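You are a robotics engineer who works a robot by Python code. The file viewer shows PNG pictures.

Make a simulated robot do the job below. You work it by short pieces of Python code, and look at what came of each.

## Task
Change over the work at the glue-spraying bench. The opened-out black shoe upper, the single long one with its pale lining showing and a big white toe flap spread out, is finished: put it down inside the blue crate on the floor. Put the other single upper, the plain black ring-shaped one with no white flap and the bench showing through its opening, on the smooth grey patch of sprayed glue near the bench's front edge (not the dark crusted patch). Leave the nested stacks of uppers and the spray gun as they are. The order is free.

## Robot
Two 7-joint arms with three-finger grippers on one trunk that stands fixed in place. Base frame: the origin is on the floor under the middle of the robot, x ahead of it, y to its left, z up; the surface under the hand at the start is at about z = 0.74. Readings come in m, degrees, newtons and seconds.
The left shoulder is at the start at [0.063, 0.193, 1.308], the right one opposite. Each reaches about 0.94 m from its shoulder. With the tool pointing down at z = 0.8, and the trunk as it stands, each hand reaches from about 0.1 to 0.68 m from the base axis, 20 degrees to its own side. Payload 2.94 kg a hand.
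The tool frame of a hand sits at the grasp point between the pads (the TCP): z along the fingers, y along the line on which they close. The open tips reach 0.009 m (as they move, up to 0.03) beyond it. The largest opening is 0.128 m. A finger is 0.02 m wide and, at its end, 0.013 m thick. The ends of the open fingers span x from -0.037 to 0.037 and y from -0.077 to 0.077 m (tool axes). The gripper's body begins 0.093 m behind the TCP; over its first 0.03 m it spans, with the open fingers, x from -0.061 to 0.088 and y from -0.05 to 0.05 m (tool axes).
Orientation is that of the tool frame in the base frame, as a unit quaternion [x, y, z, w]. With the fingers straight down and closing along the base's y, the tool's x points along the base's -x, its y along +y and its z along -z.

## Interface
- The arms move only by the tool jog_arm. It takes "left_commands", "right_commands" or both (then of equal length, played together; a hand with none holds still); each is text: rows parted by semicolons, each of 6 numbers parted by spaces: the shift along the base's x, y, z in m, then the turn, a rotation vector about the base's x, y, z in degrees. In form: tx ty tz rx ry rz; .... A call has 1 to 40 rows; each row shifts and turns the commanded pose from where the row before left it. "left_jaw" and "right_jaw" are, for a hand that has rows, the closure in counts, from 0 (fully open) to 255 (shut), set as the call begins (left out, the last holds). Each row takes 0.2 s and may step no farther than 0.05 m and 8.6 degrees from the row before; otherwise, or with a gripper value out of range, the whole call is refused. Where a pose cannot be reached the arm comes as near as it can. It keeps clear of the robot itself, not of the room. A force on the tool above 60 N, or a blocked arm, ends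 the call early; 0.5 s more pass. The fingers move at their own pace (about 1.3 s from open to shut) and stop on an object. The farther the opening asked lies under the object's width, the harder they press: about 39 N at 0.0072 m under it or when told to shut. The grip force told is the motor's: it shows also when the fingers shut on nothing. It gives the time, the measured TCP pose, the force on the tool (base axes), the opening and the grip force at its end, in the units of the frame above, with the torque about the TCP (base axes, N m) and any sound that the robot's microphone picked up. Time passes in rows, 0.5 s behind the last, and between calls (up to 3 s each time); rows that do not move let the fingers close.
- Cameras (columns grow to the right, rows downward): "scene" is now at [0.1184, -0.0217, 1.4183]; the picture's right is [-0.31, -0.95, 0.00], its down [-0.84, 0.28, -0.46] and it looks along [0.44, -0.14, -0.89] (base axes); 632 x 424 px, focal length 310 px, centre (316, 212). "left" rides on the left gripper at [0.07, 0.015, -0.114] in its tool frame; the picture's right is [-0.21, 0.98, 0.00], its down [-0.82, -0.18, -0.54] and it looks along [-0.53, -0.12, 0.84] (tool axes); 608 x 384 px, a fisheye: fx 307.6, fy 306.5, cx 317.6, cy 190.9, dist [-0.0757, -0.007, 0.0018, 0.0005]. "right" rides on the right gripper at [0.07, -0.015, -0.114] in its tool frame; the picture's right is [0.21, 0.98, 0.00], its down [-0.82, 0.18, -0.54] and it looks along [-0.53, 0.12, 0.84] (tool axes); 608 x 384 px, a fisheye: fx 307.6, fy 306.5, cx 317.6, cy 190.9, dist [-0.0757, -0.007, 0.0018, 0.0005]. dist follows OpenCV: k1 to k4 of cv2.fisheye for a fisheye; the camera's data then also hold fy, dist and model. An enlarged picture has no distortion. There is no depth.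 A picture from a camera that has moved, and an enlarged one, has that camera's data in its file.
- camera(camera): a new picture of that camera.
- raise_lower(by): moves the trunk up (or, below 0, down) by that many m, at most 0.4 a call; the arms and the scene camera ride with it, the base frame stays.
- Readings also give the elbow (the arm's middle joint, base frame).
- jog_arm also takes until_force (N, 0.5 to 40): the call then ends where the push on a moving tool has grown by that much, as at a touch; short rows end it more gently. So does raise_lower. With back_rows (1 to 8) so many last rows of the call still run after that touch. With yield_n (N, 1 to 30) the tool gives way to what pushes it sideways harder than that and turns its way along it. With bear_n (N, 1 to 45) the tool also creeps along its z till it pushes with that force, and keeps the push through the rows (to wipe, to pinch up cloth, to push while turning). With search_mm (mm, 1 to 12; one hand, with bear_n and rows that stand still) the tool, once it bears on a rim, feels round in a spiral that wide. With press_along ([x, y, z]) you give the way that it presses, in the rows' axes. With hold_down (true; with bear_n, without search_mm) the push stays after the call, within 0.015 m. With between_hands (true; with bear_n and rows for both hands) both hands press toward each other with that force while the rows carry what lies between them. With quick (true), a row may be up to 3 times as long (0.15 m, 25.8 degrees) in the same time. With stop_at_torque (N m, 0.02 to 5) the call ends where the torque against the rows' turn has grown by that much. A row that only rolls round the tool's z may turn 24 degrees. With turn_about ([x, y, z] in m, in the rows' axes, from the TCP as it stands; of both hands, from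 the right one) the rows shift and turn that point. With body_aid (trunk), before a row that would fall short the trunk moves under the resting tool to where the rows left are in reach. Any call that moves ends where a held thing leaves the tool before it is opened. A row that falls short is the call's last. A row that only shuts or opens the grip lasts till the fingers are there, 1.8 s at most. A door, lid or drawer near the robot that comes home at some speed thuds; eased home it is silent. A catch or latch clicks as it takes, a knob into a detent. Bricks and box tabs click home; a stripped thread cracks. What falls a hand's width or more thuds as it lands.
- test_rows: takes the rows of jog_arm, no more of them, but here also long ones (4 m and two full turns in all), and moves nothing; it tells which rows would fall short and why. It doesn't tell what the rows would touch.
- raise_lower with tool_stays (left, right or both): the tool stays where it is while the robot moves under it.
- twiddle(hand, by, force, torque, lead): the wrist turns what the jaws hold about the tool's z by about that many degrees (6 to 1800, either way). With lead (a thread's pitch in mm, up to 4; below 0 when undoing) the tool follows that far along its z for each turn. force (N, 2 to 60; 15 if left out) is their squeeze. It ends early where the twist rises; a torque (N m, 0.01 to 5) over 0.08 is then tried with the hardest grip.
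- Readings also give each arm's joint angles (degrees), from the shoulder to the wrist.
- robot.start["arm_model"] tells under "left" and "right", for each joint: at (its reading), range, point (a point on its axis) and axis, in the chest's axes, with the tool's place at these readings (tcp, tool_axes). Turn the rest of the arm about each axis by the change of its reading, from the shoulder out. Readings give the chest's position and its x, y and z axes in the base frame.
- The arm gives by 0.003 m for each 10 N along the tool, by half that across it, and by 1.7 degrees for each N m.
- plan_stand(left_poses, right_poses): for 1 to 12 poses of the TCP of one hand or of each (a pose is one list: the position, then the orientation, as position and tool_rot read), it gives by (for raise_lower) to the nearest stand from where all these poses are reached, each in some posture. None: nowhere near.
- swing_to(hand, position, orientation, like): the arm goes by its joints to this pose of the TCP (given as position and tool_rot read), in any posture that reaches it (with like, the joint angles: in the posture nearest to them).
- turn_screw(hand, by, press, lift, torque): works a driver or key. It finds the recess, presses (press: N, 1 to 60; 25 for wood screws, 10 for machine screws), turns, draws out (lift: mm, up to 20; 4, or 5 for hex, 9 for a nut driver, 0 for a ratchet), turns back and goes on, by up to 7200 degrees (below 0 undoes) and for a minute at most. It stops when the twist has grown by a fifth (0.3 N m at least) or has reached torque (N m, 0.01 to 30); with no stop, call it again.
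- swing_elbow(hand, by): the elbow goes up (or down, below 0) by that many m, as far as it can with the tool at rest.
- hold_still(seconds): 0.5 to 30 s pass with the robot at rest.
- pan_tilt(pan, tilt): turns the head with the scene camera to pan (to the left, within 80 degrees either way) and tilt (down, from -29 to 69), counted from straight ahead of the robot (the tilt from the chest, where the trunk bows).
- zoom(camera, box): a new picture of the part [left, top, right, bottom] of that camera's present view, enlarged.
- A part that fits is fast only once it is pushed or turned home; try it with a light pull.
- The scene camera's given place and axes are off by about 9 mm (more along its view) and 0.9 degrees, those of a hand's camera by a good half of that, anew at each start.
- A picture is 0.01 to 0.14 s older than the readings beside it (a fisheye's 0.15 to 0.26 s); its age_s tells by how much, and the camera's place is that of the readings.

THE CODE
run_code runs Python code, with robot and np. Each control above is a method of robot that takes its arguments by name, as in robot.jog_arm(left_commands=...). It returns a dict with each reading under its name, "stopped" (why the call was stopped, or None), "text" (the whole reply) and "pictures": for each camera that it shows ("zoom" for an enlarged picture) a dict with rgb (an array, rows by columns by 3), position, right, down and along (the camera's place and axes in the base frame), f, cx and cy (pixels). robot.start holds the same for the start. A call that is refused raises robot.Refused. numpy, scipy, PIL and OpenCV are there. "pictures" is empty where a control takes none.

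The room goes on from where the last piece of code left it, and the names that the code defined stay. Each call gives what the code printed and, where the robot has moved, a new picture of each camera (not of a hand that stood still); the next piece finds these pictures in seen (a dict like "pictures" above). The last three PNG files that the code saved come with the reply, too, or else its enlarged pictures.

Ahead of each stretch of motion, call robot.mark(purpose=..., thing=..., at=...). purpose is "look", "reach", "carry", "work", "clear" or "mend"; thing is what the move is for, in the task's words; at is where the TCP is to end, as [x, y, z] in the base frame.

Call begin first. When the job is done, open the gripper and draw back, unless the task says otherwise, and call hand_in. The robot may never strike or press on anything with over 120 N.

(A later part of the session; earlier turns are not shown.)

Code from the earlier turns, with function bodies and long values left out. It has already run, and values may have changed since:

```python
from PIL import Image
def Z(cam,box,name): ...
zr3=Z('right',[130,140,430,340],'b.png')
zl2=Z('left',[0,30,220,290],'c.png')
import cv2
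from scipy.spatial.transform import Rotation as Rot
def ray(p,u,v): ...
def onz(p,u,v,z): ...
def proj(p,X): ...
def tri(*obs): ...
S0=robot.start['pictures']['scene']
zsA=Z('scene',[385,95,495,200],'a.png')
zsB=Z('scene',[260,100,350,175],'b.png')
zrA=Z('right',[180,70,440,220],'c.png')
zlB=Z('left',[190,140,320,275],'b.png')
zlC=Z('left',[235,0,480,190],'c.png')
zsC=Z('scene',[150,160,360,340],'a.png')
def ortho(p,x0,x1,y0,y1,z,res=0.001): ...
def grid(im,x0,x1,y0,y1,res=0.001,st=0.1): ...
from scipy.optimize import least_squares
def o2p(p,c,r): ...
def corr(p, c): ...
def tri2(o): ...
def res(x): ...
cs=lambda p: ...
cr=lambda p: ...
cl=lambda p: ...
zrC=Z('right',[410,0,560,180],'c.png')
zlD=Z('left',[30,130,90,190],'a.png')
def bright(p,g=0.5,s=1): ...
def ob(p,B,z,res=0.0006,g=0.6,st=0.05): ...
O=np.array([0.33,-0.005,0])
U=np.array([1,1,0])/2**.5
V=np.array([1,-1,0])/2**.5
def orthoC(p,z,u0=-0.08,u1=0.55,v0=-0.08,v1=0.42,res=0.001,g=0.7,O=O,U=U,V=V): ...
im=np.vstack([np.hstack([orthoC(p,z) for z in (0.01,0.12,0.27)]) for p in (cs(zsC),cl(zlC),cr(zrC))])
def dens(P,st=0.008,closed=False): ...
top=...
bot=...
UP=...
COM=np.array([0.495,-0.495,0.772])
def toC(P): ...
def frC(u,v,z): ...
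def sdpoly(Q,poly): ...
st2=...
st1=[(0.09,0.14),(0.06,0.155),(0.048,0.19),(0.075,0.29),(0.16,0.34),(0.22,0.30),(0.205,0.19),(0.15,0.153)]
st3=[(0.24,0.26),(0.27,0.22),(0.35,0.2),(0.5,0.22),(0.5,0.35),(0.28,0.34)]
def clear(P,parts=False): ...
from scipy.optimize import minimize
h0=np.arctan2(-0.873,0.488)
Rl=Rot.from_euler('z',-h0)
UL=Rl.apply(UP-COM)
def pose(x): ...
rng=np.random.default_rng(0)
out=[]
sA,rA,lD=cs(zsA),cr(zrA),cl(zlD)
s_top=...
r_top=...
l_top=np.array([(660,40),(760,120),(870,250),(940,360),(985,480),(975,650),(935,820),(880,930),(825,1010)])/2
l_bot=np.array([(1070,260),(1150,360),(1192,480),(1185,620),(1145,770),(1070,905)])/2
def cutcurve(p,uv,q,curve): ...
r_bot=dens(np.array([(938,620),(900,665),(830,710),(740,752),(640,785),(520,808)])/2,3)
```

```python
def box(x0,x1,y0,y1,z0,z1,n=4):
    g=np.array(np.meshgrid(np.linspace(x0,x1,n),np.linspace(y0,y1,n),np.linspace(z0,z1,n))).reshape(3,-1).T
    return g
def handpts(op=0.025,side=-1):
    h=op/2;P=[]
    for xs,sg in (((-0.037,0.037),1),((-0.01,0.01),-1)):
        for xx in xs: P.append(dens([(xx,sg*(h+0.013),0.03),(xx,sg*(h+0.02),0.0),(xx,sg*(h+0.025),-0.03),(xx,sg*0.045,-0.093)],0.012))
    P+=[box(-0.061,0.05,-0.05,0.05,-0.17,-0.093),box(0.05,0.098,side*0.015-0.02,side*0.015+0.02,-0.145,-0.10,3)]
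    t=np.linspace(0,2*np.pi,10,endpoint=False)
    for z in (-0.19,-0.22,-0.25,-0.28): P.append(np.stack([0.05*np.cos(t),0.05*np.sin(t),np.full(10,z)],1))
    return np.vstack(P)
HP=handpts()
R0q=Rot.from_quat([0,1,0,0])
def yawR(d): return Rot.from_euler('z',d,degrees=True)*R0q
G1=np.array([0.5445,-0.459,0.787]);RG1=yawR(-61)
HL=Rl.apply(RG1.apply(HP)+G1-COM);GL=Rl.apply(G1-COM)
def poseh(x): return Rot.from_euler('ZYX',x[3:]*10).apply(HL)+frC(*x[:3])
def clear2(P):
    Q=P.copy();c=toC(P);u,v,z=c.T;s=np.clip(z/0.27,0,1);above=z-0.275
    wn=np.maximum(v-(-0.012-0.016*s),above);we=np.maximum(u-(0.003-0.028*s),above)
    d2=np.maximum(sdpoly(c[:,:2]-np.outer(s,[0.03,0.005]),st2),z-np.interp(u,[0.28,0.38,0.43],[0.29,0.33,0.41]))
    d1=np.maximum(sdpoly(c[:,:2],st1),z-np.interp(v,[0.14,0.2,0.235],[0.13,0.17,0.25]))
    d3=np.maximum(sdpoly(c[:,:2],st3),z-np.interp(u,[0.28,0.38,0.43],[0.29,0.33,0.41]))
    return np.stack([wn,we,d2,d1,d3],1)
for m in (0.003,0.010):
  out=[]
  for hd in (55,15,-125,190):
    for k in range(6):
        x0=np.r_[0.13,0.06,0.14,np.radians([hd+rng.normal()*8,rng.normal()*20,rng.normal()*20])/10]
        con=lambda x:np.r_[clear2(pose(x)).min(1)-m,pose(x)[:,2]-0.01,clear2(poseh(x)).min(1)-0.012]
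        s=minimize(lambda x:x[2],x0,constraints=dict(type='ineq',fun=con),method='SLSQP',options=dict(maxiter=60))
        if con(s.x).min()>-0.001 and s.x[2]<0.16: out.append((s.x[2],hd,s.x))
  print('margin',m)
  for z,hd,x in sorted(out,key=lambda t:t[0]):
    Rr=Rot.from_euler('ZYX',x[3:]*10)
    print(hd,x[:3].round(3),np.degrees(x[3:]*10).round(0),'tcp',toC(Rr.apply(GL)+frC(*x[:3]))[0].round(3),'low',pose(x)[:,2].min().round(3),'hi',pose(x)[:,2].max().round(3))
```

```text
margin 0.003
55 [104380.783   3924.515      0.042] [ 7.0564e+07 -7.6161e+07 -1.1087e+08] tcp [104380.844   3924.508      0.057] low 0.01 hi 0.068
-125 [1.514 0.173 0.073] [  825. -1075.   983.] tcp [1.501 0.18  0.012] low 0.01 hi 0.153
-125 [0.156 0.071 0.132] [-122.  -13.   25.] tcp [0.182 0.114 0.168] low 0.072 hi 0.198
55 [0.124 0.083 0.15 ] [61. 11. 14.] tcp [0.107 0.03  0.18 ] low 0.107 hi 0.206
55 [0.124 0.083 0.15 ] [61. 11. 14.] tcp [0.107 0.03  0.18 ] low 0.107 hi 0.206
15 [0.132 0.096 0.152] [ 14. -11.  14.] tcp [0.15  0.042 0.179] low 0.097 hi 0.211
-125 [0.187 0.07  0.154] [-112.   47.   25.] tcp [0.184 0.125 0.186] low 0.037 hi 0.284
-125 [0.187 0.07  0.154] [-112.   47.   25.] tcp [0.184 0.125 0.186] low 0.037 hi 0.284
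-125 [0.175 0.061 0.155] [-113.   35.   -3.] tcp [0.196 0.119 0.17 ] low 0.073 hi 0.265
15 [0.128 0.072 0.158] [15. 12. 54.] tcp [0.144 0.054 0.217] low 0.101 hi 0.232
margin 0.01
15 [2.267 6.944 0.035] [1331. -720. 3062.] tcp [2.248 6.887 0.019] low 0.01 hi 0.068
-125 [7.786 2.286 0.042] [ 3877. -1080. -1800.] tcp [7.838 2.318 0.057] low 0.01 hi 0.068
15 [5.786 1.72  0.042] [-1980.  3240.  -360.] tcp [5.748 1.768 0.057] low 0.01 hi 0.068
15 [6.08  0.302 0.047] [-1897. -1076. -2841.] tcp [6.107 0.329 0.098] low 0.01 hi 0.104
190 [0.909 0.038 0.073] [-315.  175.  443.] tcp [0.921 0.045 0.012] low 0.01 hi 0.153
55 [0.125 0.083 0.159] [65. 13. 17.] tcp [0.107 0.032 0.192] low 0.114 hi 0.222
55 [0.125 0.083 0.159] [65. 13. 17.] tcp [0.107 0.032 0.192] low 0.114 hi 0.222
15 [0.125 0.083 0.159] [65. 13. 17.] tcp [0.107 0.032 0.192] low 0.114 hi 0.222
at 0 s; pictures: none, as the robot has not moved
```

```python
wall=np.array([(0.4743,-0.366),(0.4993,-0.391),(0.527,-0.4295),(0.5456,-0.461),(0.5604,-0.492),(0.571,-0.53)])
ws=np.r_[0,np.cumsum(np.linalg.norm(np.diff(wall,axis=0),axis=1))];ws-=ws[3]
px=np.polyfit(ws,wall[:,0],3);py=np.polyfit(ws,wall[:,1],3)
def grasp(s,pit,flip):
    p=np.array([np.polyval(px,s),np.polyval(py,s),0.775]);t=np.degrees(np.arctan2(np.polyval(np.polyder(py),s),np.polyval(np.polyder(px),s)))
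    R=yawR(t+180*flip)*Rot.from_euler('y',pit)
    return p-R.apply([0,0,0.013]),R
HP=handpts(0.02)
hm=np.where(HP[:,2]>-0.09,0.003,0.012)
def both(x,flip):
    g,R=grasp(x[6],x[7]*10,flip);Rr=Rot.from_euler('ZYX',x[3:6]*10)
    return Rr.apply(UL)+frC(*x[:3]),Rr.apply(Rl.apply(R.apply(HP)+g-COM))+frC(*x[:3]),Rr.apply(Rl.apply(g-COM))+frC(*x[:3]),Rr*Rl*R
import time;t0=time.time()
def run(m,flip,hd,n=8):
    out=[]
    def con(x):
        a,b,_,_=both(x,flip);return np.r_[clear2(a).min(1)-m,a[:,2]-0.01,clear2(b).min(1)-hm]
    for k in range(n):
        x0=np.r_[0.13,0.06,0.10,np.radians([hd+rng.normal()*12,rng.normal()*20,rng.normal()*20])/10,0,0]
        s=minimize(lambda x:x[2],x0,bounds=[(0.05,0.25),(0,0.15),(0,0.25),(-1,1),(-.1,.1),(-.15,.15),(-0.06,0.03),(-0.05,0.05)],constraints=dict(type='ineq',fun=con),method='SLSQP',options=dict(maxiter=60))
        if con(s.x).min()>-0.001 and s.x[2]<0.16: out.append(s.x)
    for x in sorted(out,key=lambda x:x[2])[:4]:
        a,b,g,R=both(x,flip)
        print(m,flip,x[:3].round(3),np.degrees(x[3:6]*10).round(0),'s',x[6].round(3),'pit',np.degrees(x[7]*10).round(0),'tcp',toC(g)[0].round(3),'low',a[:,2].min().round(3),'hi',a[:,2].max().round(3))
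for m in (0.001,0.007):
    for flip in (0,1):
        for hd in (45,-130): run(m,flip,hd)
print(time.time()-t0)
```

```text
0.001 0 [0.108 0.065 0.103] [19. 35. 37.] s -0.013 pit -16.0 tcp [0.134 0.034 0.156] low 0.01 hi 0.214
0.001 0 [0.129 0.088 0.115] [554.  38.  42.] s -0.06 pit -29.0 tcp [0.134 0.129 0.198] low 0.011 hi 0.233
0.001 0 [0.137 0.063 0.116] [52. 44. 14.] s -0.06 pit -29.0 tcp [0.099 0.016 0.185] low 0.01 hi 0.24
0.001 0 [0.132 0.064 0.12 ] [50. 45. 13.] s -0.06 pit -29.0 tcp [0.098 0.014 0.189] low 0.01 hi 0.246
0.001 0 [0.163 0.072 0.078] [-115.   30.   11.] s -0.02 pit -25.0 tcp [0.195 0.121 0.116] low 0.01 hi 0.177
0.001 0 [0.147 0.068 0.086] [-127.  -21.   28.] s -0.014 pit 29.0 tcp [0.18  0.111 0.12 ] low 0.01 hi 0.175
0.001 0 [0.147 0.068 0.086] [-127.  -21.   28.] s -0.015 pit 29.0 tcp [0.181 0.111 0.119] low 0.01 hi 0.175
0.001 0 [0.166 0.07  0.088] [-121.   30.   32.] s -0.027 pit -29.0 tcp [0.187 0.11  0.145] low 0.01 hi 0.189
0.001 1 [0.137 0.064 0.05 ] [61.  2. 41.] s 0.015 pit 3.0 tcp [0.138 0.028 0.101] low 0.01 hi 0.106
0.001 1 [0.137 0.064 0.05 ] [61.  2. 41.] s 0.023 pit 12.0 tcp [0.144 0.026 0.1  ] low 0.01 hi 0.106
0.001 1 [0.14  0.066 0.101] [ 26. -32.  17.] s 0.03 pit -29.0 tcp [0.166 0.021 0.144] low 0.01 hi 0.216
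0.001 1 [0.131 0.062 0.114] [49. 43. 14.] s -0.06 pit 29.0 tcp [0.094 0.012 0.182] low 0.01 hi 0.237
0.001 1 [0.168 0.067 0.078] [-116.   23.   -3.] s 0.002 pit 20.0 tcp [0.19  0.124 0.091] low 0.01 hi 0.161
0.001 1 [0.136 0.071 0.086] [-122.  -23.   -4.] s -0.019 pit -15.0 tcp [0.172 0.126 0.089] low 0.01 hi 0.177
0.001 1 [0.136 0.071 0.086] [-122.  -23.   -4.] s -0.019 pit -15.0 tcp [0.172 0.126 0.089] low 0.01 hi 0.177
0.001 1 [0.16  0.065 0.096] [-140.   37.    7.] s -0.05 pit 8.0 tcp [0.187 0.124 0.149] low 0.01 hi 0.208
0.007 0 [0.147 0.062 0.077] [ 62. -18.  49.] s 0.008 pit 14.0 tcp [0.127 0.039 0.132] low 0.01 hi 0.162
0.007 0 [0.147 0.062 0.078] [ 62. -19.  49.] s -0.024 pit 29.0 tcp [0.101 0.045 0.123] low 0.01 hi 0.162
0.007 0 [0.13 0.1  0.11] [ 10. -21. -14.] s 0.03 pit 29.0 tcp [0.188 0.069 0.121] low 0.034 hi 0.2
0.007 0 [0.143 0.079 0.124] [70. 29.  2.] s -0.06 pit -29.0 tcp [0.07  0.05  0.173] low 0.052 hi 0.22
0.007 0 [0.162 0.068 0.099] [-119.   38.   -3.] s -0.033 pit -20.0 tcp [0.204 0.119 0.134] low 0.01 hi 0.213
0.007 0 [0.162 0.068 0.099] [-119.   38.   -3.] s -0.033 pit -20.0 tcp [0.204 0.119 0.134] low 0.01 hi 0.213
0.007 0 [0.16  0.073 0.101] [-121.   39.    6.] s -0.054 pit 2.0 tcp [0.205 0.12  0.155] low 0.01 hi 0.215
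0.007 0 [0.158 0.06  0.101] [-114.   38.  -12.] s -0.033 pit -19.0 tcp [0.21  0.107 0.129] low 0.01 hi 0.217
0.007 1 [0.129 0.063 0.078] [57. 19. 54.] s 0.025 pit 29.0 tcp [0.155 0.033 0.127] low 0.01 hi 0.165
0.007 1 [0.147 0.062 0.079] [ 62. -19.  49.] s 0.022 pit -12.0 tcp [0.139 0.036 0.137] low 0.01 hi 0.165
0.007 1 [0.125 0.059 0.128] [56. 33. 11.] s -0.06 pit 29.0 tcp [0.07  0.015 0.188] low 0.05 hi 0.234
0.007 1 [0.127 0.059 0.128] [56. 33. 11.] s -0.06 pit 29.0 tcp [0.073 0.015 0.188] low 0.05 hi 0.234
0.007 1 [0.117 0.056 0.106] [-149.  -35.  -12.] s 0.03 pit -26.0 tcp [0.08  0.108 0.126] low 0.01 hi 0.229
0.007 1 [0.151 0.076 0.127] [-155.   36.   38.] s -0.06 pit 29.0 tcp [0.167 0.12  0.207] low 0.031 hi 0.241
0.007 1 [0.19  0.074 0.134] [-113.   46.   44.] s -0.009 pit 27.0 tcp [0.179 0.114 0.185] low 0.01 hi 0.264
0.007 1 [0.118 0.066 0.137] [-145.  -33.   37.] s 0.003 pit -29.0 tcp [0.134 0.109 0.18 ] low 0.044 hi 0.255
11.703961372375488
at 0 s; pictures: none, as the robot has not moved
```

```python
def mk(u,v,z,e,s,pit): return np.r_[u,v,z,np.radians(e)/10,s,np.radians(pit)/10]
cands={'a0':(mk(.137,.064,.05,[61,2,41],0,0),0),'a1':(mk(.137,.064,.05,[61,2,41],.015,3),1),'a0b':(mk(.147,.062,.077,[62,-18,49],.008,14),0),
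'b0':(mk(.162,.068,.099,[-119,38,-3],-.033,-20),0),'b1':(mk(.168,.067,.078,[-116,23,-3],.002,20),1),'c0':(mk(.147,.068,.086,[-127,-21,28],-.014,29),0),'c1':(mk(.136,.071,.086,[-122,-23,-4],-.019,-15),1),'c2':(mk(.117,.056,.106,[-149,-35,-12],.03,-26),1)}
for k,(x,f) in cands.items():
    a,b,g,R=both(x,f)
    r=robot.plan_stand(right_poses=[list(map(float,np.r_[g,R.as_quat()]))])
    print(k,g,'z axis',R.apply([0,0,1]),'x',R.apply([1,0,0]),r['text'])
print(robot.plan_stand(right_poses=[list(map(float,np.r_[G1,RG1.as_quat()]))])['text'])
for z in (0.5,0.3,0.2,0.1,0.05):
    print(z,robot.plan_stand(right_poses=[[0.45,0.05,z]+list(map(float,yawR(60).as_quat()))])['text'])
```

```text
a0 [0.4395 0.0612 0.1023] z axis [-0.5866  0.295  -0.7542] x [-0.5083 -0.8591  0.0593] by: None
a1 [0.447  0.0733 0.1012] z axis [-0.5576  0.3385 -0.7579] x [ 0.5676  0.8218 -0.0506] by: None
a0b [0.4478 0.0582 0.1321] z axis [-0.6724  0.3163 -0.6692] x [-0.3358 -0.9361 -0.105 ] by: None
b0 [0.5587 0.0546 0.1346] z axis [ 0.1254  0.2843 -0.9505] x [0.3932 0.8654 0.3107] by: None
b1 [0.5527 0.0412 0.0919] z axis [-0.0348  0.0746 -0.9966] x [-0.4583 -0.8874 -0.0505] by: None
c0 [0.5359 0.0436 0.1202] z axis [ 0.4316 -0.1056 -0.8959] x [0.3981 0.9135 0.0841] by: None
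c1 [0.5415 0.0278 0.0883] z axis [-0.1348 -0.0787 -0.9877] x [-0.5234 -0.8408  0.1384] by: None
c2 [ 0.4627 -0.0251  0.1255] z axis [-0.2     0.0312 -0.9793] x [-0.9313 -0.3166  0.1801] by: None
by: -0.1
0.5 by: None
0.3 by: None
0.2 by: None
0.1 by: None
0.05 by: None
at 0 s; pictures: scene
```

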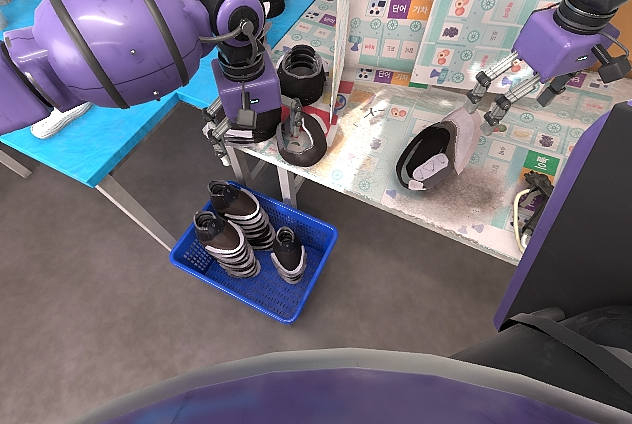

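```python
def P7(p,R): return list(map(float,np.r_[p,R.as_quat()]))
def ps(l=None,r=None):
    kw={}
    if l is not None: kw['left_poses']=l
    if r is not None: kw['right_poses']=r
    return robot.plan_stand(**kw)
t0=time.time()
print(ps(r=[P7([0.45,0.05,0.5],yawR(60))]))
for z in (0.7,0.5,0.4,0.3,0.2,0.1):
    print(z,'R mid',ps(r=[P7([0.45,0.05,z],yawR(60))])['text'],'R side',ps(r=[P7([0.35,-0.2,z],yawR(0))])['text'],'L mid',ps(l=[P7([0.45,0.05,z],yawR(0))])['text'],'L side',ps(l=[P7([0.35,0.25,z],yawR(0))])['text'])
print(time.time()-t0)
```

```text
{'stopped': None, 'text': 'by: None', 'by': None, 'pictures': {}}
0.7 R mid by: 0.0 R side by: 0.0 L mid by: 0.0 L side by: 0.0
0.5 R mid by: None R side by: -0.1 L mid by: -0.2 L side by: -0.1
0.4 R mid by: None R side by: -0.2 L mid by: -0.3 L side by: -0.2
0.3 R mid by: None R side by: -0.3 L mid by: -0.3 L side by: -0.3
0.2 R mid by: None R side by: -0.4 L mid by: -0.4 L side by: -0.4
0.1 R mid by: None R side by: -0.5 L mid by: -0.5 L side by: -0.5
3.4378294944763184
at 0 s; pictures: scene
```

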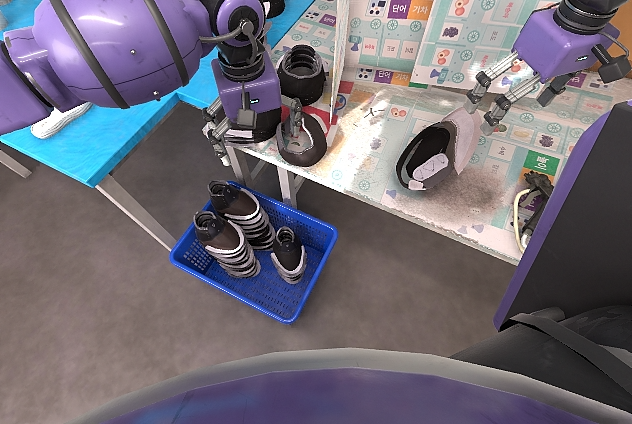

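```python
Mi=np.diag([1,-1,1.])
def mir(p,R): return P7(Mi@p,Rot.from_matrix(Mi@R.as_matrix()@Mi))
def zmin(p,R,m=True):
    lo,hi=-0.1,0.4
    for i in range(6):
        z=(lo+hi)/2;q=np.r_[p[:2],z]
        ok=ps(l=[mir(q,R) if m else P7(q,R)])['by'] is not None
        if ok: hi=z
        else: lo=z
    return round(hi,3)
for k,(x,f) in cands.items():
    a,b,g,R=both(x,f)
    print(k,g,'zmin right',zmin(g,R),'left',zmin(g,R,False))
pts=[]
for xy in ((0.3,0.2),(0.45,0.2),(0.6,0.2),(0.3,0.45),(0.1,0.45),(0.45,0),(0.5,0.45)):
    z=zmin(np.array(xy),yawR(0),False);pts.append(xy+(z,));print(xy,z)
```

```text
a0 [0.4395 0.0612 0.1023] zmin right 0.103 left 0.103
a1 [0.447  0.0733 0.1012] zmin right 0.103 left 0.103
a0b [0.4478 0.0582 0.1321] zmin right 0.142 left 0.15
b0 [0.5587 0.0546 0.1346] zmin right 0.017 left 0.025
b1 [0.5527 0.0412 0.0919] zmin right 0.041 left 0.025
c0 [0.5359 0.0436 0.1202] zmin right 0.017 left -0.03
c1 [0.5415 0.0278 0.0883] zmin right 0.064 left 0.025
c2 [ 0.4627 -0.0251  0.1255] zmin right -0.006 left 0.017
(0.3, 0.2) -0.092
(0.45, 0.2) -0.061
(0.6, 0.2) 0.025
(0.3, 0.45) -0.053
(0.1, 0.45) -0.053
(0.45, 0) -0.03
(0.5, 0.45) 0.017
at 0 s; pictures: scene
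```

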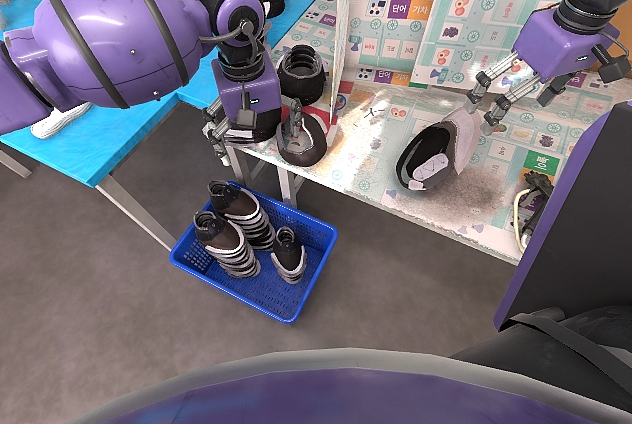

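```python
zrB=Z('right',[410,205,510,300],'a.png')
Image.fromarray(bright(zrB,0.6,1)).save('a.png')
B4=(0.54,0.82,-0.32,-0.04)
im=np.vstack([np.hstack([ob(p,B4,z) for p in (cs(zsB),cl(zlB),cr(zrB))]) for z in (0.74,0.79)])
Image.fromarray(im).save('b.png')
zsT=Z('scene',[0,60,240,270],'c.png')
zlT=Z('left',[360,150,608,350],'e.png')
print(onz(cs(S0),95,184,0.72),onz(cs(S0),0,132,0.72),onz(cs(S0),180,90,0.72))
print(tri((cs(S0),95,184),(cl(zl2),492,293)))
```

```text
[0.7217 0.3763 0.72  ] [0.9966 0.632  0.72  ] [1.0048 0.1168 0.72  ]
(array([0.6941, 0.3537, 0.7659]), [0.0094, 0.0094])
at 0 s; pictures: b.png, c.png, e.png
```

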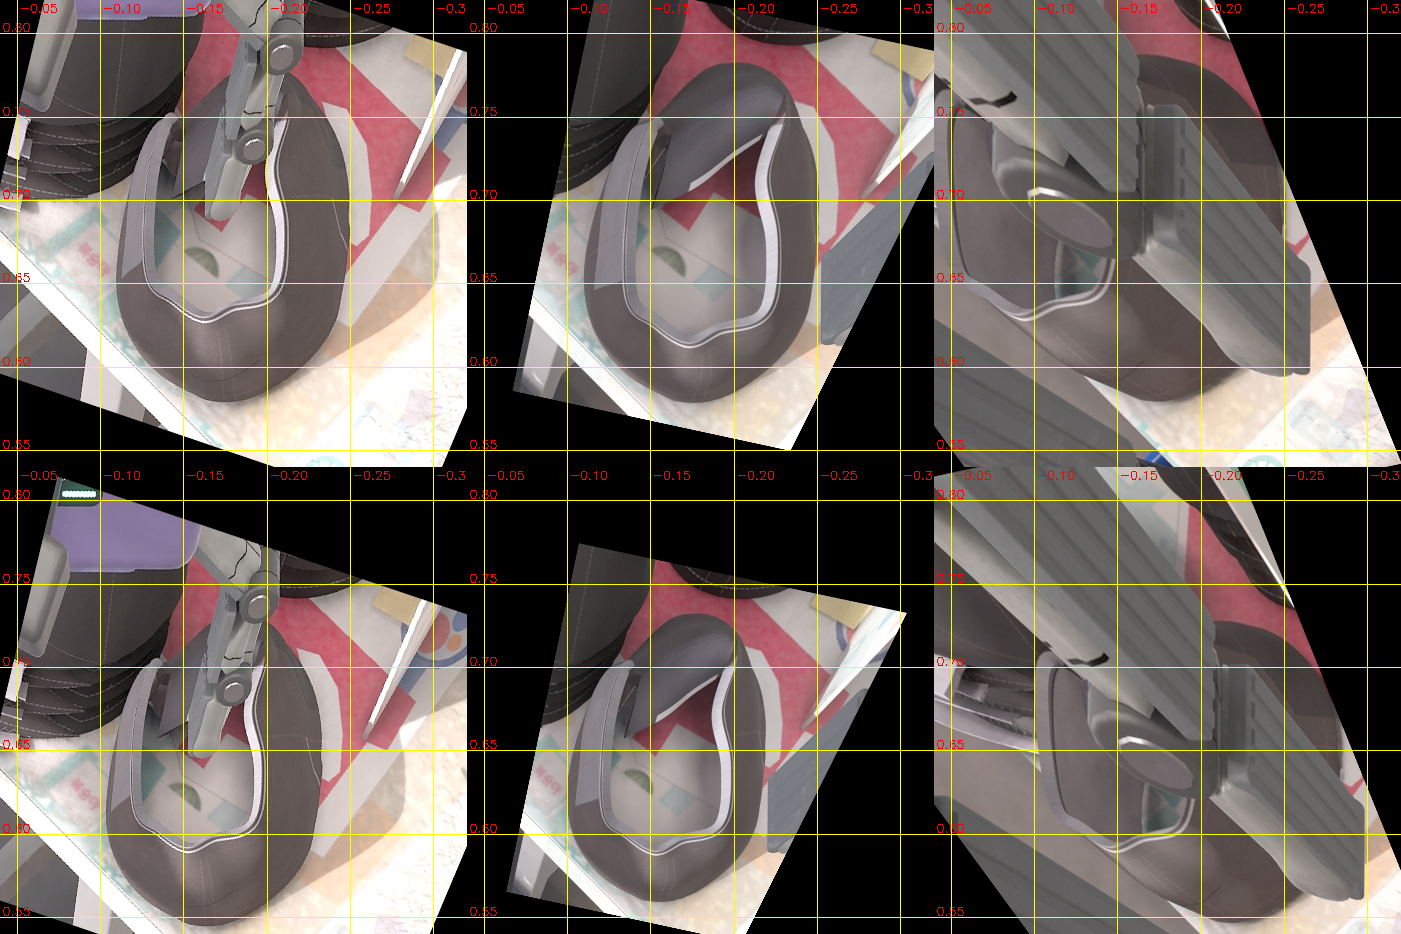

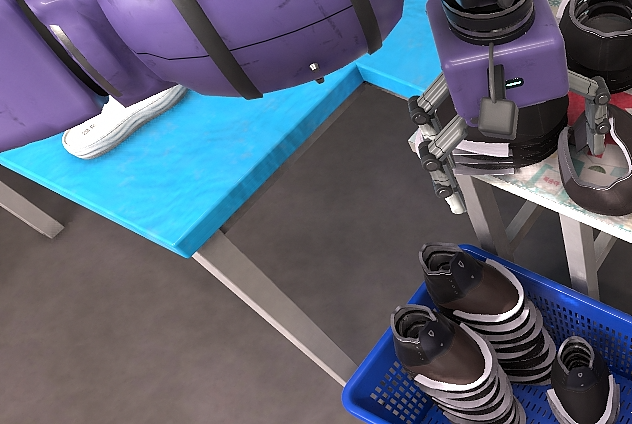

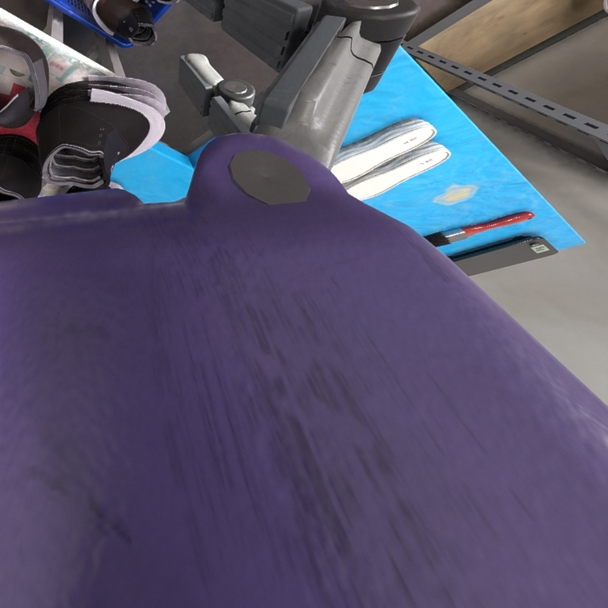

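View /workdir/runs/start0/a.png

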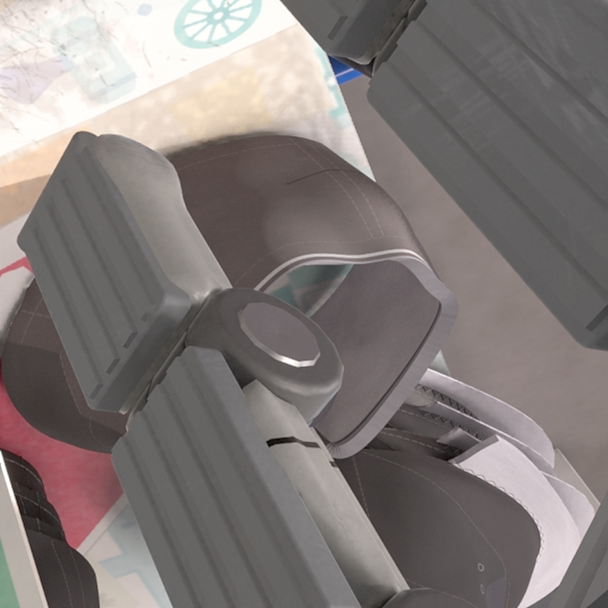

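```python
def run2(m,flip,hd,pt,n=10,sb=(-0.05,0.03),pb=(-0.045,0.045),show=4):
    out=[]
    def con(x):
        a,b,_,_=both(x,flip);return np.r_[clear2(a).min(1)-m,a[:,2]-0.01,clear2(b).min(1)-hm-m]
    for k in range(n):
        x0=np.r_[0.13,0.06,0.10,np.radians([hd+rng.normal()*12,pt+rng.normal()*8,rng.normal()*20])/10,np.mean(sb),np.mean(pb)]
        s=minimize(lambda x:x[2],x0,bounds=[(0.05,0.25),(0,0.15),(0,0.25),(-1,1),(-.12,.12),(-.15,.15),sb,pb],constraints=dict(type='ineq',fun=con),method='SLSQP',options=dict(maxiter=80))
        if con(s.x).min()>-0.001 and s.x[2]<0.18 and not any(np.abs(s.x-o)[:6].max()<0.003 for o in out): out.append(s.x)
    out=sorted(out,key=lambda x:x[2])[:show]
    for x in out:
        a,b,g,R=both(x,flip)
        print(m,flip,x[:3].round(3),np.degrees(x[3:6]*10).round(0),'s',x[6].round(3),'pit',np.degrees(x[7]*10).round(0),'tcp',toC(g)[0].round(3),'low',a[:,2].min().round(3),'hi',a[:,2].max().round(3),'| settles',settle(x))
    return out
def settle(x,mu=0.6,T=1.2,dt=0.0005):
    m=0.08;I=np.diag([m*0.045**2,m*0.085**2,m*0.095**2]);Ii=np.linalg.inv(I)
    p=frC(*x[:3]);R=Rot.from_euler('ZYX',x[3:6]*10).as_matrix();v=np.zeros(3);w=np.zeros(3);L=UL[::2]
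    for i in range(int(T/dt)):
        r=L@R.T;P=r+p
        if i%10==0:
            d0=clear(P);idx=np.where(d0<0.008)[0];P0=P[idx];d0=d0[idx]
            N=np.stack([(clear(P0+e*1e-4)-d0)/1e-4 for e in np.eye(3)],1) if len(idx) else np.zeros((0,3))
        F=np.array([0,0,-9.81*m]);Tq=np.zeros(3)
        d=d0+((P[idx]-P0)*N).sum(1);c=d<0
        if c.any():
            rr=r[idx][c];n=N[c];vp=v+np.cross(w,rr);vn=(vp*n).sum(1);k=min(1,4/c.sum())
            fn=np.maximum(0,(-800*d[c]-5*vn)*k);vt=vp-vn[:,None]*n
            f=fn[:,None]*(n-mu*vt/np.sqrt((vt**2).sum(1)+0.004**2)[:,None])
            F=F+f.sum(0);Tq=np.cross(rr,f).sum(0)
        v=v+F/m*dt;w=w+R@Ii@R.T@Tq*dt;p=p+v*dt;R=cv2.Rodrigues(w*dt)[0]@R
    return toC(p)[0].round(3),Rot.from_matrix(R).as_euler('ZYX',degrees=True).round(0),(UL@R.T+p)[:,2].max().round(3)
t0=time.time()
for m in (0.003,0.008):
    run2(m,1,-130,-30,show=3);run2(m,1,-125,30,show=2)
print(time.time()-t0)
```

```text
0.003 1 [0.127 0.07  0.096] [-130.  -29.    1.] s -0.046 pit -26.0 tcp [0.179 0.125 0.088] low 0.01 hi 0.205 | settles (array([0.128, 0.071, 0.092]), array([-130.,  -27.,   -2.]), np.float64(0.195))
0.003 1 [0.132 0.068 0.098] [-132.  -29.   26.] s -0.014 pit -26.0 tcp [0.165 0.115 0.127] low 0.01 hi 0.207 | settles (array([0.131, 0.068, 0.093]), array([-134.,  -27.,   18.]), np.float64(0.197))
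0.003 1 [0.119 0.053 0.101] [-153.  -32.  -13.] s 0.029 pit -19.0 tcp [0.079 0.103 0.118] low 0.01 hi 0.219 | settles (array([0.118, 0.052, 0.097]), array([-153.,  -30.,  -11.]), np.float64(0.209))
0.003 1 [0.166 0.066 0.085] [-116.   28.   -5.] s -0.007 pit 20.0 tcp [0.195 0.122 0.101] low 0.01 hi 0.18 | settles (array([0.179, 0.062, 0.063]), array([-114.,   10.,  -11.]), np.float64(0.116))
0.003 1 [0.161 0.074 0.088] [-117.   33.   15.] s -0.05 pit -4.0 tcp [0.205 0.115 0.143] low 0.01 hi 0.194 | settles (array([0.164, 0.071, 0.066]), array([-114.,   25.,   19.]), np.float64(0.156))
0.008 1 [0.11  0.064 0.106] [-159.  -36.   -4.] s 0.03 pit -20.0 tcp [0.07  0.111 0.132] low 0.01 hi 0.23 | settles (array([0.108, 0.061, 0.099]), array([-158.,  -32.,    0.]), np.float64(0.214))
0.008 1 [0.112 0.059 0.107] [-158.  -36.  -10.] s 0.03 pit -18.0 tcp [0.07  0.106 0.128] low 0.01 hi 0.231 | settles (array([0.11 , 0.056, 0.099]), array([-157.,  -32.,   -5.]), np.float64(0.215))
0.008 1 [0.151 0.073 0.13 ] [-122.  -39.   25.] s 0.03 pit -26.0 tcp [0.161 0.118 0.178] low 0.028 hi 0.262 | settles (array([0.139, 0.07 , 0.094]), array([-120.,  -28.,   40.]), np.float64(0.199))
0.008 1 [0.159 0.074 0.104] [-122.   40.   10.] s -0.05 pit 26.0 tcp [0.202 0.121 0.161] low 0.01 hi 0.221 | settles (array([0.164, 0.07 , 0.074]), array([-119.,   27.,   19.]), np.float64(0.169))
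0.008 1 [0.159 0.072 0.104] [-121.   40.    4.] s -0.046 pit 12.0 tcp [0.201 0.122 0.154] low 0.01 hi 0.221 | settles (array([0.164, 0.069, 0.073]), array([-118.,   28.,   13.]), np.float64(0.169))
10.48516321182251
at 0 s; pictures: none, as the robot has not moved
```

```python
zsP=Z('scene',[300,0,530,130],'a.png')
zrP=Z('right',[20,150,420,340],'b.png')
zlP=Z('left',[20,200,230,350],'c.png')
```

```text
at 0 s; pictures: a.png, b.png, c.png
```

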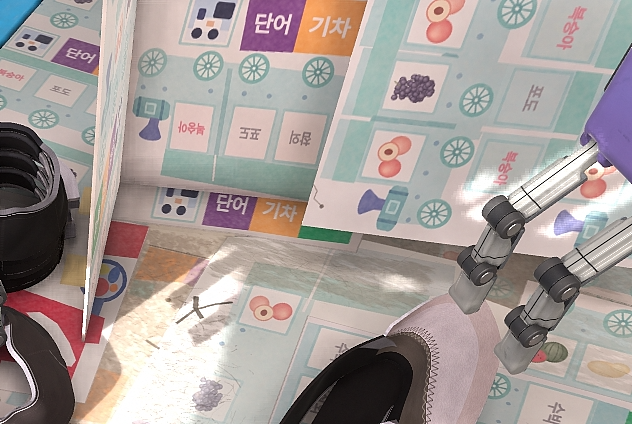

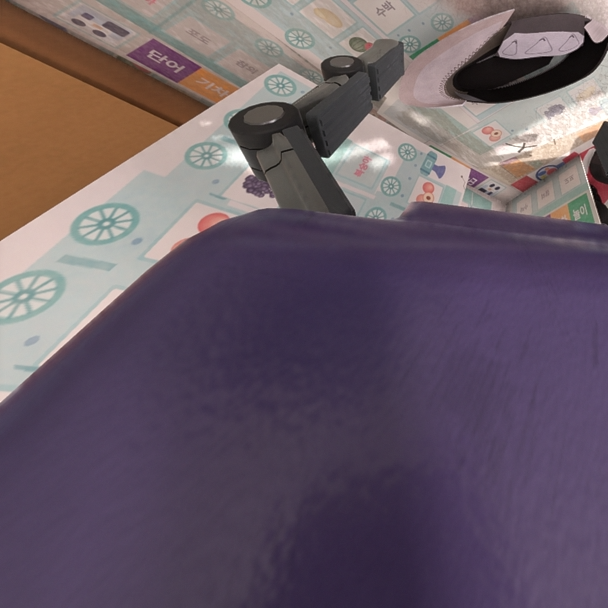

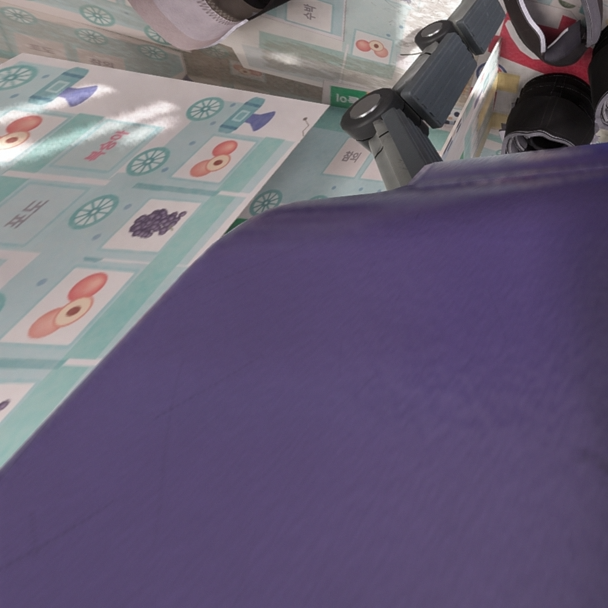

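```python
sP,rP,lP=cs(zsP),cr(zrP),cl(zlP)
PP=[tri((sP,302,224),(lP,329,105),(rP,470,167)),tri((sP,434,213),(lP,205,109),(rP,407,152)),tri((sP,457,151),(lP,148,161),(rP,391,186)),tri((sP,477,99),(lP,93,211)),tri((sP,439,11),(lP,72,313)),tri((sP,387,151),(lP,218,163)),tri((sP,415,90),(lP,157,223))]
for p in PP:print(p)
Q=np.array([p[0] for p in PP]);c0=Q.mean(0);nP=np.linalg.svd(Q-c0)[2][2];nP*=-np.sign(nP[0]);print(c0,nP)
for s,pit in ((0.02,-20),(0.02,-15),(0,-20)):
    g,R=grasp(s,np.radians(pit),1)
    H=R.apply(handpts(0.05))+g
    print(s,pit,g,'panel clearance',((H-c0)@nP).min(),ps(r=[P7(g,R)])['by'])
print('divider foot',onz(cs(zsB),459,137,0.74),onz(cl(zlB),87,424,0.74),onz(cr(zr3),532,308,0.74))
for z in (0.8,0.9,1.0,1.1):
    print(z,onz(sP,106,0,z),onz(cr(zr3),572,450,z))
```

```text
(array([ 0.7141, -0.5185,  0.8114]), [0.0015, 0.0018, 0.0031])
(array([ 0.6583, -0.6254,  0.8419]), [0.0005, 0.0007, 0.0006])
(array([ 0.668 , -0.6274,  0.9013]), [0.0007, 0.0004, 0.0008])
(array([ 0.6752, -0.629 ,  0.9466]), [0.0004, 0.0004])
(array([ 0.7126, -0.5821,  1.0103]), [0.0008, 0.0008])
(array([ 0.6955, -0.571 ,  0.8961]), [0.0, 0.0])
(array([ 0.7037, -0.5816,  0.9489]), [0.0012, 0.0012])
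[ 0.6896 -0.5907  0.9081] [-0.8603  0.486   0.1538]
0.02 -20 [ 0.5562 -0.4831  0.7872] panel clearance 0.03178942102992694 -0.4
0.02 -15 [ 0.5558 -0.4821  0.7876] panel clearance 0.04201435410868844 -0.4
0 -20 [ 0.5479 -0.4649  0.7872] panel clearance 0.04443644321478598 -0.4
divider foot [ 0.7007 -0.2773  0.74  ] [ 0.7019 -0.2768  0.74  ] [ 0.6944 -0.2796  0.74  ]
0.8 [ 1.1741 -0.4797  0.8   ] [ 0.8666 -0.1752  0.8   ]
0.9 [ 1.0023 -0.4062  0.9   ] [ 0.7012 -0.2796  0.9   ]
1.0 [ 0.8306 -0.3326  1.    ] [ 0.5359 -0.3841  1.    ]
1.1 [ 0.6588 -0.259   1.1   ] [ 0.3706 -0.4886  1.1   ]
at 0 s; pictures: scene
```

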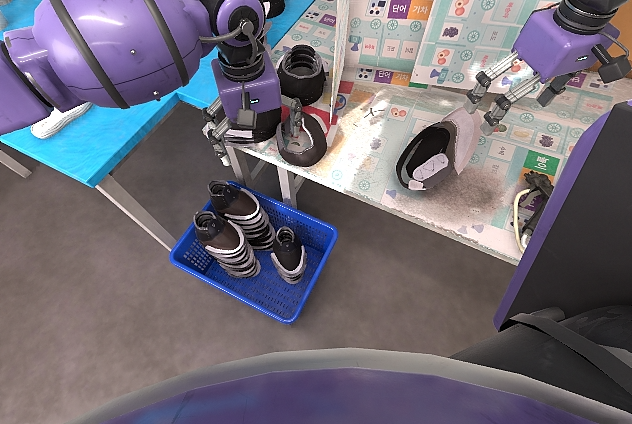

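```python
AM=robot.start['arm_model']
def fk(side,q,chest):
    m=AM[side];R=np.eye(3);t=np.zeros(3);pts=[]
    for i in range(7):
        a=np.array(m['axis'][i]);a=a/np.linalg.norm(a);p=np.array(m['point'][i])
        pts.append(R@p+t)
        Ri=cv2.Rodrigues(a*np.radians(q[i]-m['at'][i]))[0]
        t=t+R@(p-Ri@p);R=R@Ri
    cp,cA=chest
    return cp+cA@(R@np.array(m['tcp'])+t),cA@R@np.array(m['tool_axes']).T,np.array(pts)@cA.T+cp
def chest_of(r): return np.array(r['chest position']),np.array(r['chest axes']).T
ch0=chest_of(robot.start)
print(fk('right',robot.start['right_joint angles'],ch0))
def ik(side,p,R,chest,q0,w=0.002):
    rg=np.array(AM[side]['range']);q0=np.clip(q0,rg[:,0]+2.1,rg[:,1]-2.1)
    def f(q):
        a,b,_=fk(side,q,chest);return np.r_[(a-p)*10,Rot.from_matrix(b@R.as_matrix().T).as_rotvec()*2,np.radians(q-q0)*w]
    s=least_squares(f,q0,bounds=(rg[:,0]+2,rg[:,1]-2));return s.x,np.linalg.norm(s.fun[:3])/10
W=np.array(pts[1:])+[0,0,0.238]
s=least_squares(lambda c:np.linalg.norm(W-[c[0],0.195,c[1]],axis=1)-c[2],[0.2,0.8,0.7]);print(s.x,s.fun)
for s_,pit in ((0.02,-10),(0.02,-5),(0.02,0),(0.02,5),(0,-10),(0,-5),(0,0),(0,5),(0,10),(-0.02,-15),(-0.02,-10)):
    g,R=grasp(s_,np.radians(pit),1)
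    q,e=ik('right',g,R,ch0,np.array([30,60,0,60,90,-70,-90.]))
    print(s_,pit,q.round(0),round(e,4),ps(r=[P7(g,R)])['by'])
for pb in (0,-8):
    run2(0.008,1,-145,-33,sb=(-0.02,0.02),pb=(np.radians(pb)/10-1e-4,np.radians(pb)/10+1e-4),show=3)
```

```text
(array([ 0.3951, -0.5012,  1.0126]), array([[-1.    , -0.0011,  0.0001],
       [-0.001 ,  1.    ,  0.0003],
       [-0.0001,  0.0004, -1.    ]]), array([[ 0.0362, -0.1257,  1.2971],
       [ 0.0339, -0.1987,  1.2979],
       [ 0.039 , -0.3055,  1.3198],
       [ 0.081 , -0.5554,  1.3614],
       [ 0.1879, -0.5581,  1.3284],
       [ 0.3951, -0.5012,  1.2506],
       [ 0.3951, -0.5012,  1.1956]]))
[0.1955 0.801  0.6741] [-0.0002 -0.001   0.0007 -0.0006  0.      0.0011]
0.02 -10 [  48.   53.  -25.   45.   70.  -81. -124.] 0.0 -0.3
0.02 -5 [  45.   54.  -26.   54.   67.  -79. -118.] 0.0 -0.2
0.02 0 [  43.   55.  -28.   60.   63.  -77. -112.] 0.0 -0.2
0.02 5 [  41.   56.  -29.   66.   58.  -75. -106.] 0.0 -0.1
0 -10 [  46.   53.  -26.   52.   70.  -82. -123.] 0.0 -0.3
0 -5 [  43.   55.  -27.   59.   67.  -79. -117.] 0.0 -0.2
0 0 [  41.   56.  -28.   65.   62.  -77. -112.] 0.0 -0.1
0 5 [  40.   57.  -29.   71.   57.  -76. -106.] 0.0 -0.1
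0 10 [  38.   57.  -30.   75.   52.  -75. -101.] 0.0 -0.1
-0.02 -15 [  47.   52.  -26.   50.   73.  -85. -128.] 0.0 -0.3
-0.02 -10 [  44.   54.  -26.   58.   70.  -82. -122.] 0.0 -0.2
0.008 1 [0.102 0.065 0.136] [-154.  -40.    2.] s 0.02 pit -0.0 tcp [0.082 0.12  0.16 ] low 0.035 hi 0.27 | settles (array([0.099, 0.062, 0.106]), array([-153.,  -36.,    8.]), np.float64(0.232))
0.008 1 [0.088 0.063 0.141] [-154.  -44.    3.] s 0.02 pit -0.0 tcp [0.071 0.12  0.165] low 0.034 hi 0.283 | settles (array([0.086, 0.06 , 0.113]), array([-153.,  -42.,    9.]), np.float64(0.25))
0.008 1 [0.152 0.076 0.142] [-117.  -18.   24.] s 0.02 pit -0.0 tcp [0.164 0.123 0.183] low 0.073 hi 0.22 | settles (array([0.155, 0.069, 0.079]), array([-121.,  -21.,   56.]), np.float64(0.169))
0.008 1 [0.088 0.063 0.132] [-157.  -50.    5.] s 0.02 pit -8.0 tcp [0.072 0.119 0.158] low 0.019 hi 0.285 | settles (array([0.079, 0.059, 0.115]), array([-157.,  -44.,    7.]), np.float64(0.256))
0.008 1 [0.15  0.074 0.137] [-121.  -20.   27.] s 0.02 pit -8.0 tcp [0.16  0.119 0.182] low 0.063 hi 0.224 | settles (array([0.152, 0.068, 0.083]), array([-124.,  -23.,   55.]), np.float64(0.177))
0.008 1 [0.114 0.065 0.143] [-150.  -43.    7.] s 0.02 pit -8.0 tcp [0.102 0.121 0.171] low 0.037 hi 0.283 | settles (array([0.103, 0.062, 0.105]), array([-150.,  -36.,    6.]), np.float64(0.229))
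at 0 s; pictures: scene
```

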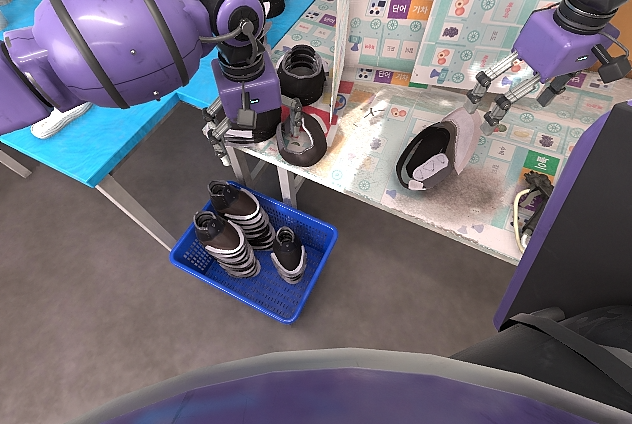

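```python
from scipy.spatial.transform import Slerp
from scipy.interpolate import PchipInterpolator
def rows_of(Ps,Rs):
    out=[]
    for i in range(1,len(Ps)):
        d=Ps[i]-Ps[i-1];rv=(Rs[i]*Rs[i-1].inv()).as_rotvec(degrees=True)
        out.append('%.5f %.5f %.5f %.3f %.3f %.3f'%(*d,*rv))
    return '; '.join(out)
def path(keys,ease=True):
    # keys: (row index, position, rotation)
    T=np.array([k[0] for k in keys],float);n=int(T[-1]);t=np.arange(n+1,dtype=float)
    if ease and n>=6:
        w=np.ones(n);w[0]=w[-1]=0.45;w[1]=w[-2]=0.85;t=np.r_[0,np.cumsum(w)]/w.sum()*n;t[-1]=n
    P=PchipInterpolator(T,np.array([k[1] for k in keys]))(t)
    R=Slerp(T,Rot.concatenate([k[2] for k in keys]))(t)
    return P,[R[i] for i in range(n+1)]
def steps(P,R): return np.linalg.norm(np.diff(P,axis=0),axis=1).max().round(4),max(np.degrees((R[i]*R[i-1].inv()).magnitude()) for i in range(1,len(R))).round(2)
def cur(r,s): return np.array(r[s+'_position']),Rot.from_quat(r[s+'_tool_rot'])
pR,RR=cur(robot.start,'right');pL,RL=cur(robot.start,'left')
for s_,pit in ((0.02,-20),(0.02,-15),(0.01,-15),(0.02,-10)):
    g,R=grasp(s_,np.radians(pit),1)
    P,Rs=path([(0,pR,RR),(16,g+[0,0,0.07],R),(20,g,R)])
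    print(s_,pit,steps(P,Rs),robot.test_rows(right_commands=rows_of(P,Rs))['text'])
P,Rs=path([(0,pL,RL),(16,np.array([0.33,0.36,0.98]),yawR(20))])
print(robot.test_rows(left_commands=rows_of(P,Rs))['text'])
for pb in (-15,-20):
    run2(0.008,1,-150,-33,sb=(0.0,0.025),pb=(np.radians(pb)/10-1e-4,np.radians(pb)/10+1e-4),show=3)
```

```text
0.02 -20 (np.float64(0.0196), np.float64(7.69)) right hand would fall short: row 15, 16, 18, 19 (row 15: the arm would meet the robot's body; short by 0.014 m and 8.0 degrees; the last pose is in reach with the trunk moved by -0.1 m; with body_aid the robot looks for a place from which the rows are in reach)
0.02 -15 (np.float64(0.0196), np.float64(7.66)) right hand would fall short: row 18, 19 (row 18: the arm would meet the robot's body; short by 0.016 m and 0.0 degrees; another posture of the arm reaches the last pose; with body_aid the robot looks for a place from which the rows are in reach)
0.01 -15 (np.float64(0.0196), np.float64(7.78)) right hand would fall short: row 19 (row 19: the arm would meet the robot's body; short by 0.009 m and 0.0 degrees; another posture of the arm reaches the last pose; with body_aid the robot looks for a place from which the rows are in reach)
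0.02 -10 (np.float64(0.0196), np.float64(7.64)) every row is in reach
every row is in reach
0.008 1 [0.1   0.062 0.112] [-159.  -40.   -3.] s 0.025 pit -15.0 tcp [0.067 0.113 0.136] low 0.01 hi 0.245 | settles (array([0.098, 0.059, 0.106]), array([-158.,  -37.,    2.]), np.float64(0.232))
0.008 1 [0.114 0.063 0.117] [-162.  -44.    1.] s 0.025 pit -15.0 tcp [0.083 0.113 0.145] low 0.01 hi 0.259 | settles (array([0.101, 0.06 , 0.103]), array([-163.,  -35.,   -5.]), np.float64(0.224))
0.008 1 [0.121 0.066 0.132] [-165.  -47.   10.] s 0.025 pit -15.0 tcp [0.096 0.116 0.167] low 0.023 hi 0.281 | settles (array([0.099, 0.062, 0.102]), array([-165.,  -34.,   -4.]), np.float64(0.223))
0.008 1 [0.105 0.062 0.11 ] [-159.  -38.   -4.] s 0.025 pit -20.0 tcp [0.069 0.111 0.134] low 0.01 hi 0.24 | settles (array([0.103, 0.059, 0.103]), array([-159.,  -34.,   -1.]), np.float64(0.224))
0.008 1 [0.109 0.058 0.11 ] [-159.  -39.  -10.] s 0.025 pit -20.0 tcp [0.07  0.106 0.129] low 0.01 hi 0.24 | settles (array([0.105, 0.055, 0.103]), array([-159.,  -34.,   -7.]), np.float64(0.223))
0.008 1 [0.185 0.051 0.129] [-222.  -59.   12.] s 0.024 pit -20.0 tcp [0.131 0.065 0.162] low 0.01 hi 0.295 | settles (array([0.183, 0.047, 0.126]), array([139., -56.,   9.]), np.float64(0.288))
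at 0 s; pictures: scene
```

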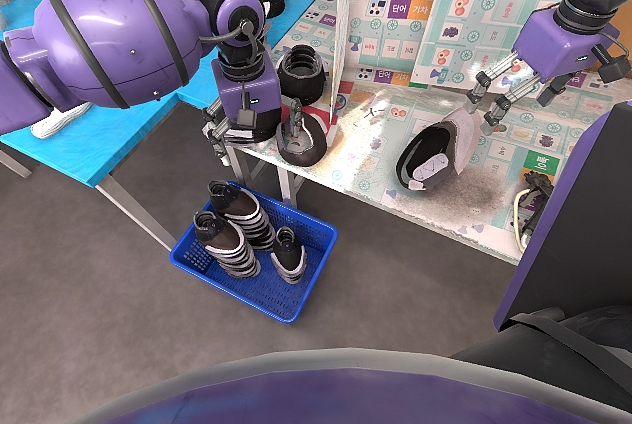

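```python
g1,Rg1=grasp(0.02,np.radians(-18),1);g1=g1+[0,0,0.004]
robot.mark(purpose='reach',thing='the opened-out finished shoe upper',at=[float(v) for v in g1])
r=robot.raise_lower(by=-0.12);print(r['text'])
pR,RR=cur(r,'right');pL,RL=cur(r,'left')
PR,RsR=path([(0,pR,RR),(18,g1+[0,0,0.075],Rg1)])
PL,RsL=path([(0,pL,RL),(18,np.array([0.32,0.38,0.90]),yawR(20))])
print(steps(PR,RsR),steps(PL,RsL))
print(robot.test_rows(left_commands=rows_of(PL,RsL)+'; 0 0 0 0 0 0'*3,right_commands=rows_of(PR,RsR)+'; 0 0 -0.025 0 0 0'*3)['text'])
```

```text
clock: 2.0
left_position: [0.5226, -0.0578, 0.8335]
left_tool_rot: [0.0, 1.0, -0.001, -0.003]
left_contact_force: [-0.1, 0.2, -0.7]
left_moment: [-0.04, 0.01, 0.02]
left_opening: 0.1281
left_gripper_force: 0.1
left_joint angles: [98.9, 38.4, -70.8, 100.6, -104.5, 89.4, -97.2]
left_elbow: [0.4503, 0.2729, 1.084]
right_position: [0.3963, -0.5007, 0.8928]
right_tool_rot: [-0.002, 1.0, -0.002, 0.002]
right_contact_force: [-0.6, -0.6, 0.4]
right_moment: [-0.02, -0.01, -0.04]
right_opening: 0.1278
right_gripper_force: 0.1
right_joint angles: [-6.5, 81.4, 34.8, 112.5, 83.7, -90.7, 15.6]
right_elbow: [0.0651, -0.5628, 1.1298]
trunk travel left (down, up): [-0.384, 0.163]
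chest position: [0.0592, 0.0003, 1.1758]
chest axes: [[0.8661, -0.0001, -0.4998], [0.0, 1.0, -0.0001], [0.4998, 0.0001, 0.8661]]
head pan, tilt: [-18.3, 62.6]
(np.float64(0.0098), np.float64(6.88)) (np.float64(0.0293), np.float64(1.21))
every row is in reach
at 2 s; pictures: scene, right, left
```

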